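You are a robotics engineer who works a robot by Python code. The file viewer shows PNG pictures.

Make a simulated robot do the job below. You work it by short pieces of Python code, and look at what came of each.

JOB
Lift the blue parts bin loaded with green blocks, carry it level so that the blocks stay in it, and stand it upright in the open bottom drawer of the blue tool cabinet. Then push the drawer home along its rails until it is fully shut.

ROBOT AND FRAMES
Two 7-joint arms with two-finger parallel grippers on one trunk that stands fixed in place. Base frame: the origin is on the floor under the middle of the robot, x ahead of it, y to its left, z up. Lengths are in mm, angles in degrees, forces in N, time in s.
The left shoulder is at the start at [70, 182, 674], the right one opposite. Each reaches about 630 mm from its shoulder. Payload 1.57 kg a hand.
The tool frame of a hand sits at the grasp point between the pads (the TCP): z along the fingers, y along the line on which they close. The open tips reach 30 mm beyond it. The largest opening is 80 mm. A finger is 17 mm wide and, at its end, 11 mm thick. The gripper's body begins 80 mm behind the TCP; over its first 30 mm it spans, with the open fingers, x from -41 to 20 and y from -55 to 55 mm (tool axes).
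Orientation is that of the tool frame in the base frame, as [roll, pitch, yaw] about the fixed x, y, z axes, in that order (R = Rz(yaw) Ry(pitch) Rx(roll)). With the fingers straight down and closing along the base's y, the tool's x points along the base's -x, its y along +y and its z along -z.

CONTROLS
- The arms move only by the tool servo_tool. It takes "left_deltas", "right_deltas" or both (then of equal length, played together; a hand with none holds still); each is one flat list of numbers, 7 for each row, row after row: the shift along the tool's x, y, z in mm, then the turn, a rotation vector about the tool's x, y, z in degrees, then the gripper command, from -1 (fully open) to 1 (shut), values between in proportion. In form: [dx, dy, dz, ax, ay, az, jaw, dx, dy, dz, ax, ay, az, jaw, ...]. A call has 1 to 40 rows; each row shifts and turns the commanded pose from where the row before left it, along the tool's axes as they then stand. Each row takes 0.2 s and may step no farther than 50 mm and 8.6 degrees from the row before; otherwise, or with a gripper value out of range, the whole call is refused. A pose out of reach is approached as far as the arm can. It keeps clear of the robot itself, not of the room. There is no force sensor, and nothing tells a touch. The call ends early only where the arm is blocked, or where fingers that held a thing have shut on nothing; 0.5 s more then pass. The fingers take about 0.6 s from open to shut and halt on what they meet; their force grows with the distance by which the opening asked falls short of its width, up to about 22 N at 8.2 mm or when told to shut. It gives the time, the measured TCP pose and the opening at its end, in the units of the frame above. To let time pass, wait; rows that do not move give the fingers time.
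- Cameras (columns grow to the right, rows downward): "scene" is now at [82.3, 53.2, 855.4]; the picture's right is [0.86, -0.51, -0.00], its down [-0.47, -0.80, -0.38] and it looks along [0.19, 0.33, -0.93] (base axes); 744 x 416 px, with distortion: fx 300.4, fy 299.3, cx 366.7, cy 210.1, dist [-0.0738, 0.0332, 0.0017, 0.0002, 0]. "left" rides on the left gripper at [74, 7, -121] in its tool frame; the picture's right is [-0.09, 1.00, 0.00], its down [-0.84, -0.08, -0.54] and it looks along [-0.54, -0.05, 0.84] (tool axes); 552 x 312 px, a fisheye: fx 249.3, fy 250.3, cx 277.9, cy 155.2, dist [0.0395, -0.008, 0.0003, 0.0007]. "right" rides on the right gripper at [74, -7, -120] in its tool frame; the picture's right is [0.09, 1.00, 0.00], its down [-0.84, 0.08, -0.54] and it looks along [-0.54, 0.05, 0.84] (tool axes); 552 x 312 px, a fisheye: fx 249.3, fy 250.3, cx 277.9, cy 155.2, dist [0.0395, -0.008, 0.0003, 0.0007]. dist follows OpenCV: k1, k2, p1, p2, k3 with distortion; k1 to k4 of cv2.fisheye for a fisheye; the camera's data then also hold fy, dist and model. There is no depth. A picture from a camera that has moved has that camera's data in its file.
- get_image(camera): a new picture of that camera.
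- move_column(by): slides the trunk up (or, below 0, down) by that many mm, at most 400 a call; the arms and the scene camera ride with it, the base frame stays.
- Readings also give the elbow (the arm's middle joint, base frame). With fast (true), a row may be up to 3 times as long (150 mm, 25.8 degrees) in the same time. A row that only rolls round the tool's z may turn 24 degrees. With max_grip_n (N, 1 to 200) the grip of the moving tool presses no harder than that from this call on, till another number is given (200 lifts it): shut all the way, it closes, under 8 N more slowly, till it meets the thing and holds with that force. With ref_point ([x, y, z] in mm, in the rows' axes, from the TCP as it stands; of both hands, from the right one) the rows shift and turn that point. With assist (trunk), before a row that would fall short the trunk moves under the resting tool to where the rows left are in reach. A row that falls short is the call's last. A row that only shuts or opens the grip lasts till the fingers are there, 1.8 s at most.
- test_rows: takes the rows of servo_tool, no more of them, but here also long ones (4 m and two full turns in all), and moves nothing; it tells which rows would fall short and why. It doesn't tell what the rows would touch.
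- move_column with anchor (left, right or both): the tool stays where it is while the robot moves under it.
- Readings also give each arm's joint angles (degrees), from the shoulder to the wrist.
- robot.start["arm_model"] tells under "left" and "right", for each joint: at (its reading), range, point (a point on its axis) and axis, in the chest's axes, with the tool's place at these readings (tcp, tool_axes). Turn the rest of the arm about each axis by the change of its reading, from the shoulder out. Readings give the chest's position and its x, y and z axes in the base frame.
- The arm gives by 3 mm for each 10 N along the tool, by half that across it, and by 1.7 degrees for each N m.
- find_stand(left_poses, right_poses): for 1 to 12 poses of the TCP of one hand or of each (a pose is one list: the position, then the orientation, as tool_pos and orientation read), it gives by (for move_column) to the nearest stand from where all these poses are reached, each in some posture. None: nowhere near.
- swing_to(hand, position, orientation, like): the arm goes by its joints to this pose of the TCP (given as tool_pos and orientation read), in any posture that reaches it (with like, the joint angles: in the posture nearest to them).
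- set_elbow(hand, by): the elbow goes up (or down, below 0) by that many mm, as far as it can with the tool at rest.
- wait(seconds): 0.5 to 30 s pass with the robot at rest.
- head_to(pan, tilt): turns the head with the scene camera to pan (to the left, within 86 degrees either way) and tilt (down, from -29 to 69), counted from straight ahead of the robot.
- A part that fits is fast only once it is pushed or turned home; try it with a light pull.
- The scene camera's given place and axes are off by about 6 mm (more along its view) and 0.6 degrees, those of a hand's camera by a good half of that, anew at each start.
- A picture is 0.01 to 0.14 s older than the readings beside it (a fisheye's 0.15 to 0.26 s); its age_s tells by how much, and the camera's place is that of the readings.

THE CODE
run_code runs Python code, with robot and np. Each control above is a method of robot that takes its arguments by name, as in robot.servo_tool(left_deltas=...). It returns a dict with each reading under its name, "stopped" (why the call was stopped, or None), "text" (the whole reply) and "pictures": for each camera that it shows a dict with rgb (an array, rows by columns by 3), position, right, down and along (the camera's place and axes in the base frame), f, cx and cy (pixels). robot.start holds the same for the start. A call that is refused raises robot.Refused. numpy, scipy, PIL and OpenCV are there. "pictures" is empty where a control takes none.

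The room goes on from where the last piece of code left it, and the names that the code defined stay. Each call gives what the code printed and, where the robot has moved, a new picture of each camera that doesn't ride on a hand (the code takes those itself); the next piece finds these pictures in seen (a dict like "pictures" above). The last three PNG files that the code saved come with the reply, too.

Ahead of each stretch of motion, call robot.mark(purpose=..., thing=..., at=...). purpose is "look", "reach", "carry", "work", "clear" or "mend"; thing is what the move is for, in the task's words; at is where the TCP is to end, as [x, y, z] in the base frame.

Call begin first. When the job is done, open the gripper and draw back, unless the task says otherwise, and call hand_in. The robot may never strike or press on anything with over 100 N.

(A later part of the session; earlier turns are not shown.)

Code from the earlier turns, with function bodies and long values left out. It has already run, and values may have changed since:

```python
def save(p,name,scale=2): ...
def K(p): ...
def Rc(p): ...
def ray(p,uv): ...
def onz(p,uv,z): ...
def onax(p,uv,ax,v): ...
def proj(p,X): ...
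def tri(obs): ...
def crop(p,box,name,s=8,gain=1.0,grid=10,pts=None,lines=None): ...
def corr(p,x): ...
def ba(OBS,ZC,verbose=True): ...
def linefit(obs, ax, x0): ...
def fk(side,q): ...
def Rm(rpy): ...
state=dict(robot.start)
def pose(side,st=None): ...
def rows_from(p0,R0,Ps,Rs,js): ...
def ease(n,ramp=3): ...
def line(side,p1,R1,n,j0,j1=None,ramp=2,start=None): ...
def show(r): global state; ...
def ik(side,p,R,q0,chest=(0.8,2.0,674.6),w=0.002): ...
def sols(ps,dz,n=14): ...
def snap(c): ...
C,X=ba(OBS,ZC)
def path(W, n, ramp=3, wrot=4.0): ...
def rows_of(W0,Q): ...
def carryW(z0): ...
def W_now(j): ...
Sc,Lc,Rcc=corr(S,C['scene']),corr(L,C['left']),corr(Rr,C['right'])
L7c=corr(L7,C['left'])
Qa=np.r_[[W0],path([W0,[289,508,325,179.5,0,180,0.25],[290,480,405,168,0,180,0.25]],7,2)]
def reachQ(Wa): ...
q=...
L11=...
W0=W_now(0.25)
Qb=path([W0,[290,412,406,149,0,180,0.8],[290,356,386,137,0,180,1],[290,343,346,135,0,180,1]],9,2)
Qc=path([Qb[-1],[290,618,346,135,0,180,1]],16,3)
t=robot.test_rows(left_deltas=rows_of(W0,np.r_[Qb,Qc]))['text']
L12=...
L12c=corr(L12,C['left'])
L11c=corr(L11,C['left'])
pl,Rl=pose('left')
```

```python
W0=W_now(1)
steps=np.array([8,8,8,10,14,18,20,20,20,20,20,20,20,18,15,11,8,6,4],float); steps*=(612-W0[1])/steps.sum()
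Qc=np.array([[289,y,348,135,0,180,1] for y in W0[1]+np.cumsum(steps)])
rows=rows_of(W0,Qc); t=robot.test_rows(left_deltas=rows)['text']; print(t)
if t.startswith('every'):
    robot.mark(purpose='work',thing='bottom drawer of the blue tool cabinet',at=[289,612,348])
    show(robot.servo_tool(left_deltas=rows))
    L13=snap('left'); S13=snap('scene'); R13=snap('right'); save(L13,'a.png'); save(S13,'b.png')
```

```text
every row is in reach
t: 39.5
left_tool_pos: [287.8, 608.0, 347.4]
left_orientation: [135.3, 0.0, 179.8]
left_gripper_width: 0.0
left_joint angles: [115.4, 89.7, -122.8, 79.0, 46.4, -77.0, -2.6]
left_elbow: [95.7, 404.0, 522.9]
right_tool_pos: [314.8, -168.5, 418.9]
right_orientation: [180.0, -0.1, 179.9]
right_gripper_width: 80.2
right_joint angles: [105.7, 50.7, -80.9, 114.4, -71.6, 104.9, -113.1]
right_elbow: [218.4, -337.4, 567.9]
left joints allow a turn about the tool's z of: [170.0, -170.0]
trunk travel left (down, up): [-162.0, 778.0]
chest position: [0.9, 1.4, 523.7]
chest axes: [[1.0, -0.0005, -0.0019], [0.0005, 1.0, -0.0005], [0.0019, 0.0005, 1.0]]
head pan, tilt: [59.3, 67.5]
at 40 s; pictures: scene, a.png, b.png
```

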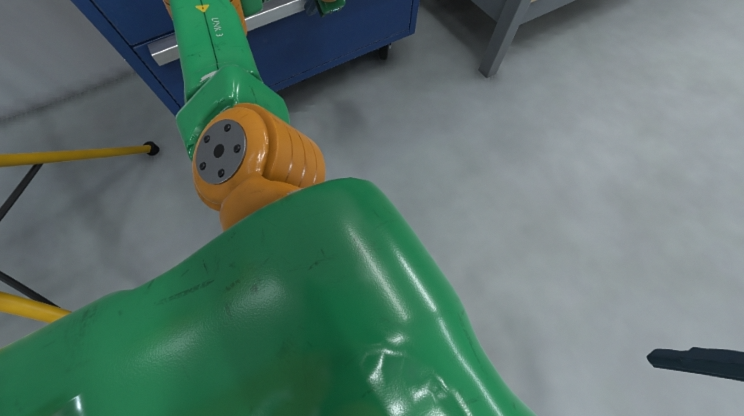

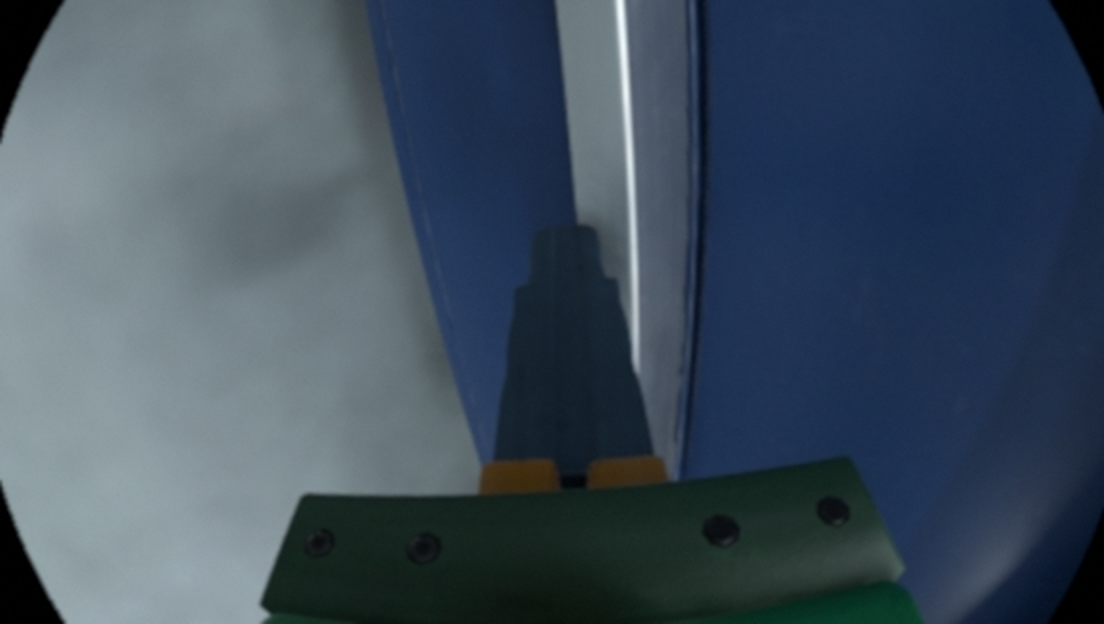

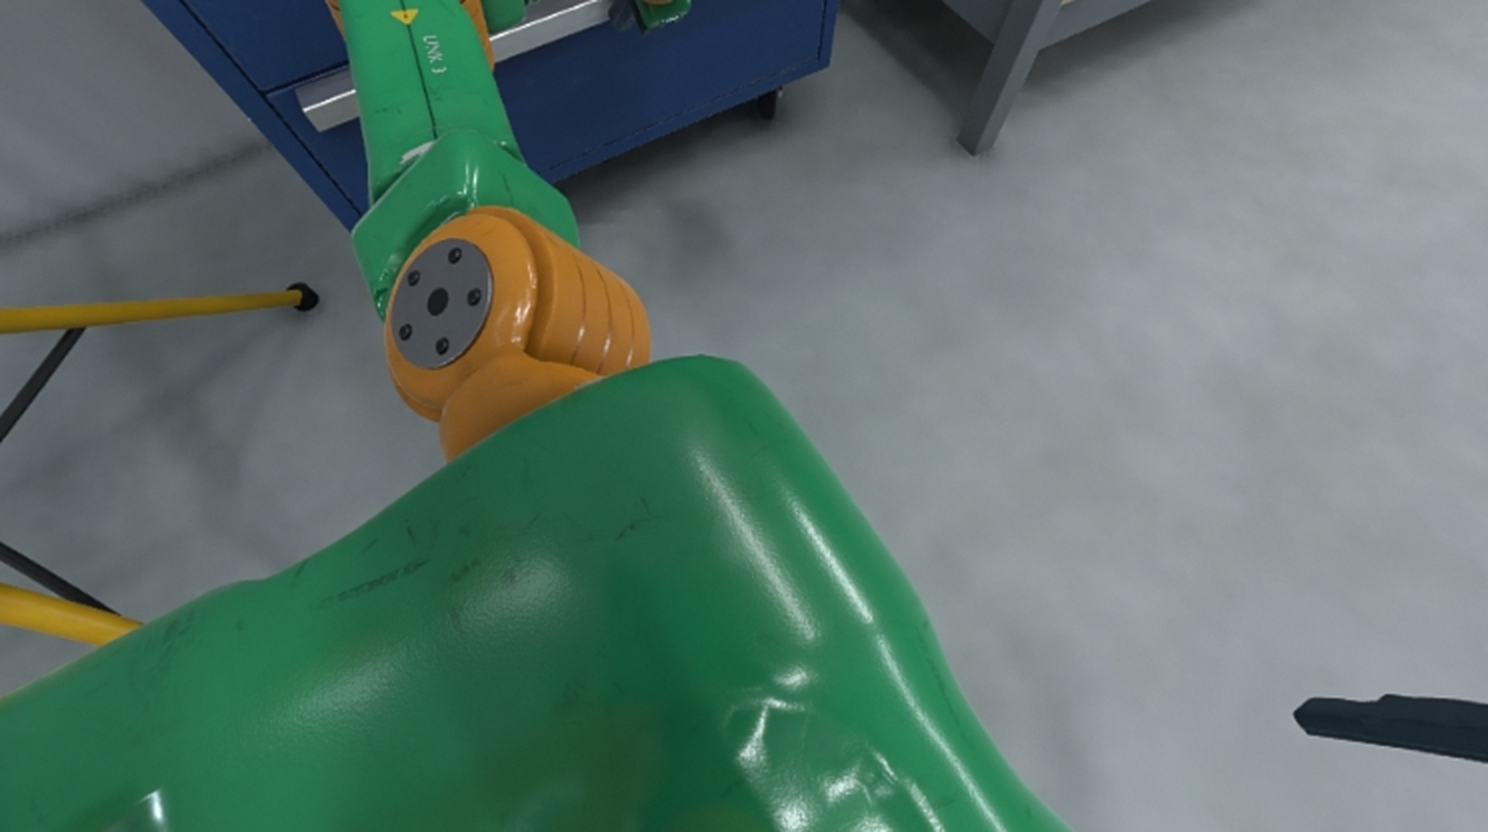

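```python
pl,Rl=pose('left')
robot.mark(purpose='work',thing='bottom drawer of the blue tool cabinet',at=[288,612,347])
show(robot.servo_tool(left_deltas=[float(v) for v in Rl.T@[0,4,0]]+[0,0,0,1]))
L14=snap('left'); S14=snap('scene')
crop(L14,(260,0,400,160),'a.png',6,1.8); crop(S14,(100,0,200,125),'b.png',8,2.0); crop(S14,(340,0,440,75),'c.png',8,2.0)
```

```text
t: 40.0
left_tool_pos: [287.9, 608.2, 347.5]
left_orientation: [135.7, 0.2, -179.9]
left_gripper_width: 0.0
left_joint angles: [115.2, 89.2, -122.8, 77.9, 47.2, -76.7, -2.8]
left_elbow: [96.5, 401.2, 524.2]
right_tool_pos: [314.8, -168.7, 418.9]
right_orientation: [180.0, -0.1, -180.0]
right_gripper_width: 80.2
right_joint angles: [105.8, 50.6, -80.9, 114.4, -71.6, 104.9, -113.1]
right_elbow: [219.9, -337.2, 570.7]
left joints allow a turn about the tool's z of: [170.0, -170.0]
trunk travel left (down, up): [-162.0, 778.0]
chest position: [0.8, -1.2, 524.0]
chest axes: [[1.0, -0.0003, -0.0013], [0.0003, 1.0, 0.0009], [0.0013, -0.0009, 1.0]]
head pan, tilt: [59.3, 67.5]
at 40 s; pictures: scene, a.png, b.png, c.png
```

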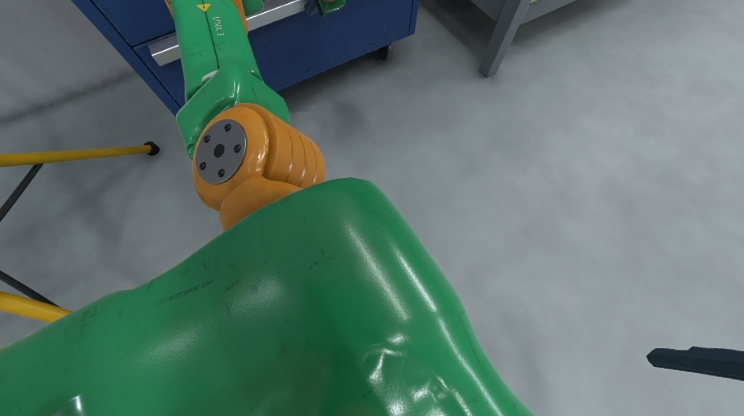

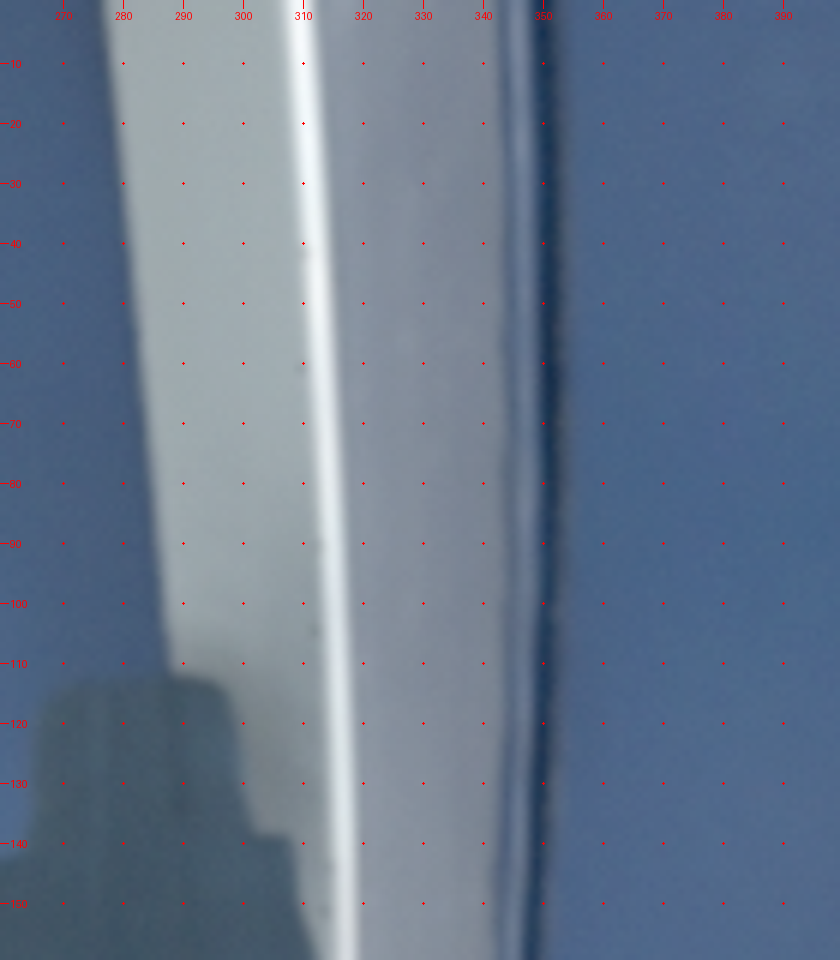

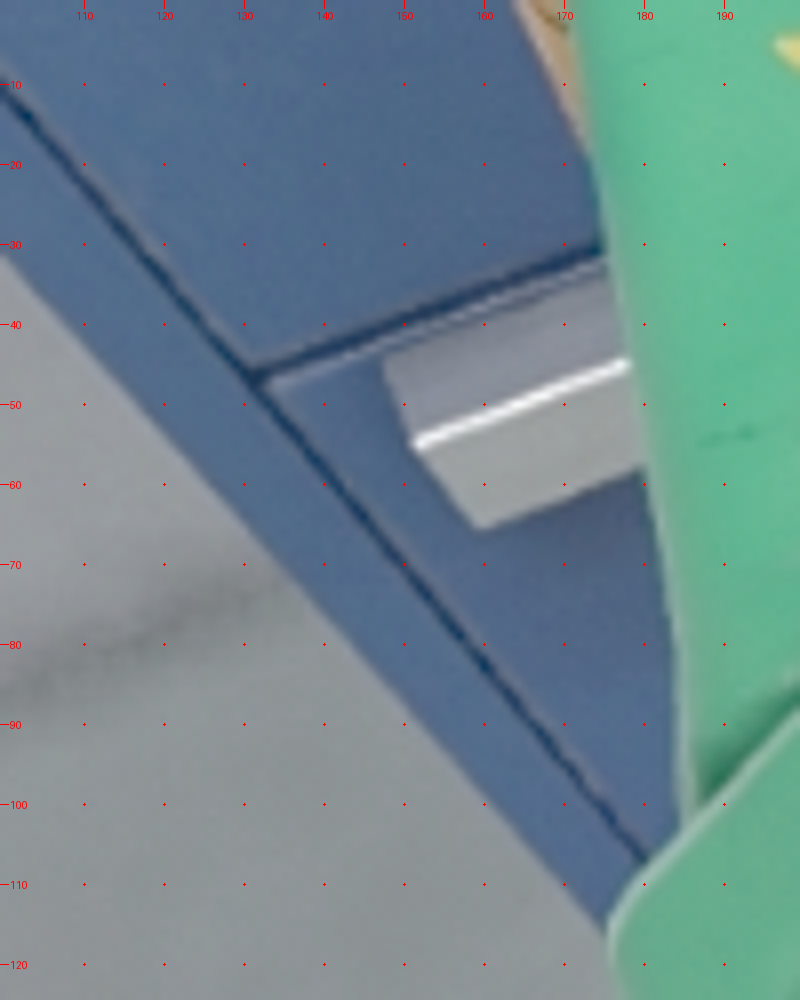

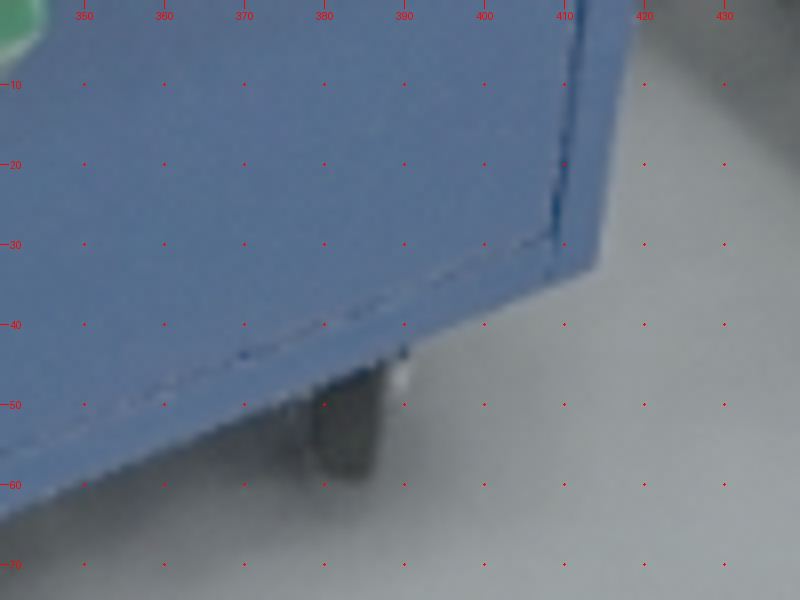

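```python
W0=W_now(1)
Qd=path([W0,[288,560,354,135.7,0,180,1],[290,470,378,138,0,180,-1]],7,2)
rows=rows_of(W0,Qd); t=robot.test_rows(left_deltas=rows)['text']; print(t)
if t.startswith('every'):
    robot.mark(purpose='clear',thing='bottom drawer of the blue tool cabinet',at=[290,475,378])
    show(robot.servo_tool(left_deltas=rows))
    L15=snap('left'); S15=snap('scene'); save(L15,'a.png'); crop(S15,(100,0,200,125),'b.png',8,2.0)
```

```text
every row is in reach
t: 41.7
left_tool_pos: [290.5, 475.1, 376.1]
left_orientation: [136.9, -0.1, 179.6]
left_gripper_width: 79.3
left_joint angles: [115.3, 88.3, -114.4, 115.1, 50.9, -108.0, 19.5]
left_elbow: [100.0, 400.0, 528.8]
right_tool_pos: [315.0, -168.0, 419.1]
right_orientation: [-179.9, -0.1, -179.9]
right_gripper_width: 80.2
right_joint angles: [105.7, 50.7, -80.8, 114.4, -71.6, 105.0, -113.1]
right_elbow: [219.9, -337.2, 570.7]
left joints allow a turn about the tool's z of: [190.0, -150.0]
trunk travel left (down, up): [-162.0, 778.0]
chest position: [0.8, 0.6, 523.6]
chest axes: [[1.0, 0.0, -0.0019], [0.0, 1.0, -0.0009], [0.0019, 0.0009, 1.0]]
head pan, tilt: [59.3, 67.5]
at 42 s; pictures: scene, a.png, b.png
```

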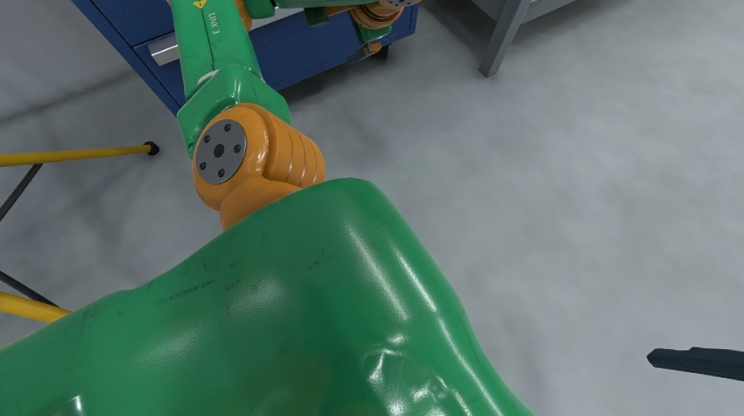

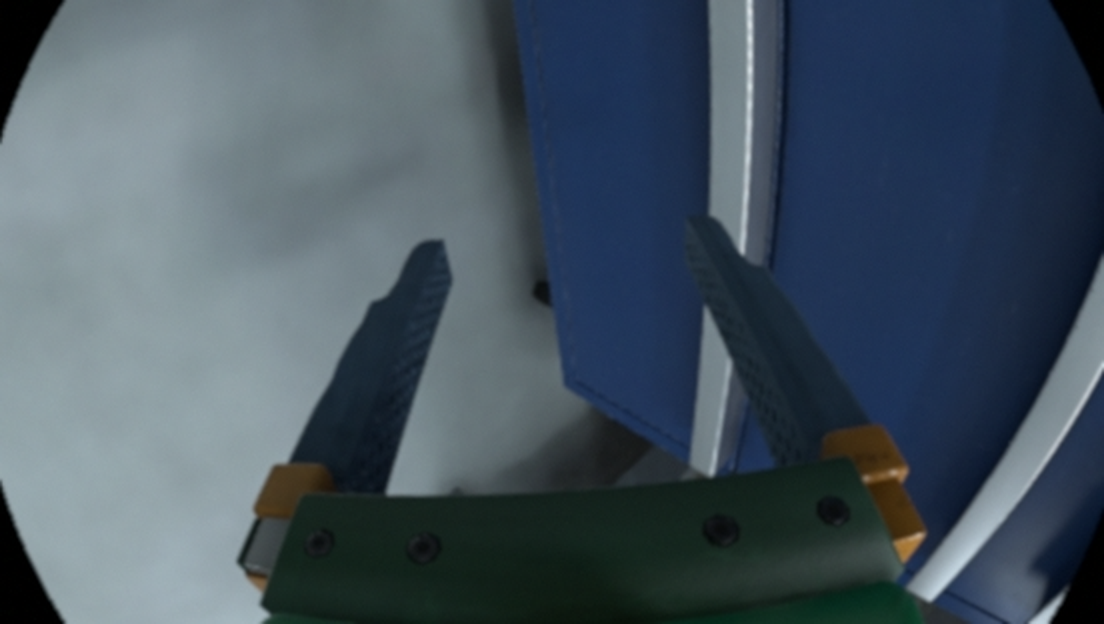

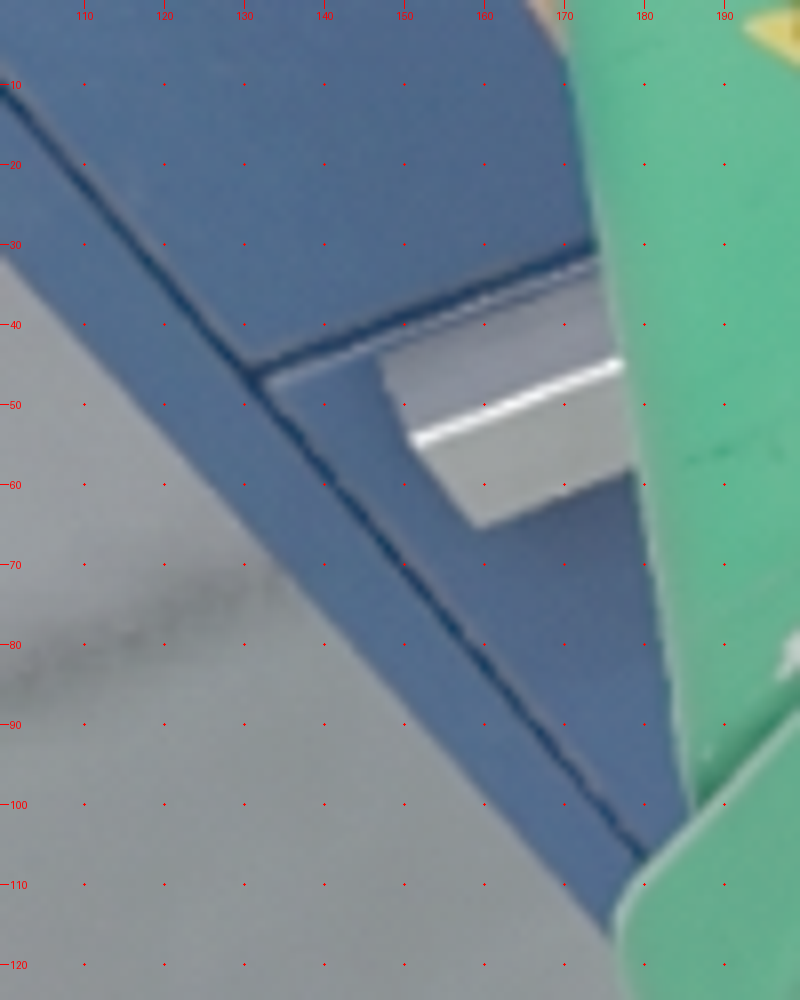

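Request:
hand_in()

```text
Handed in.
```

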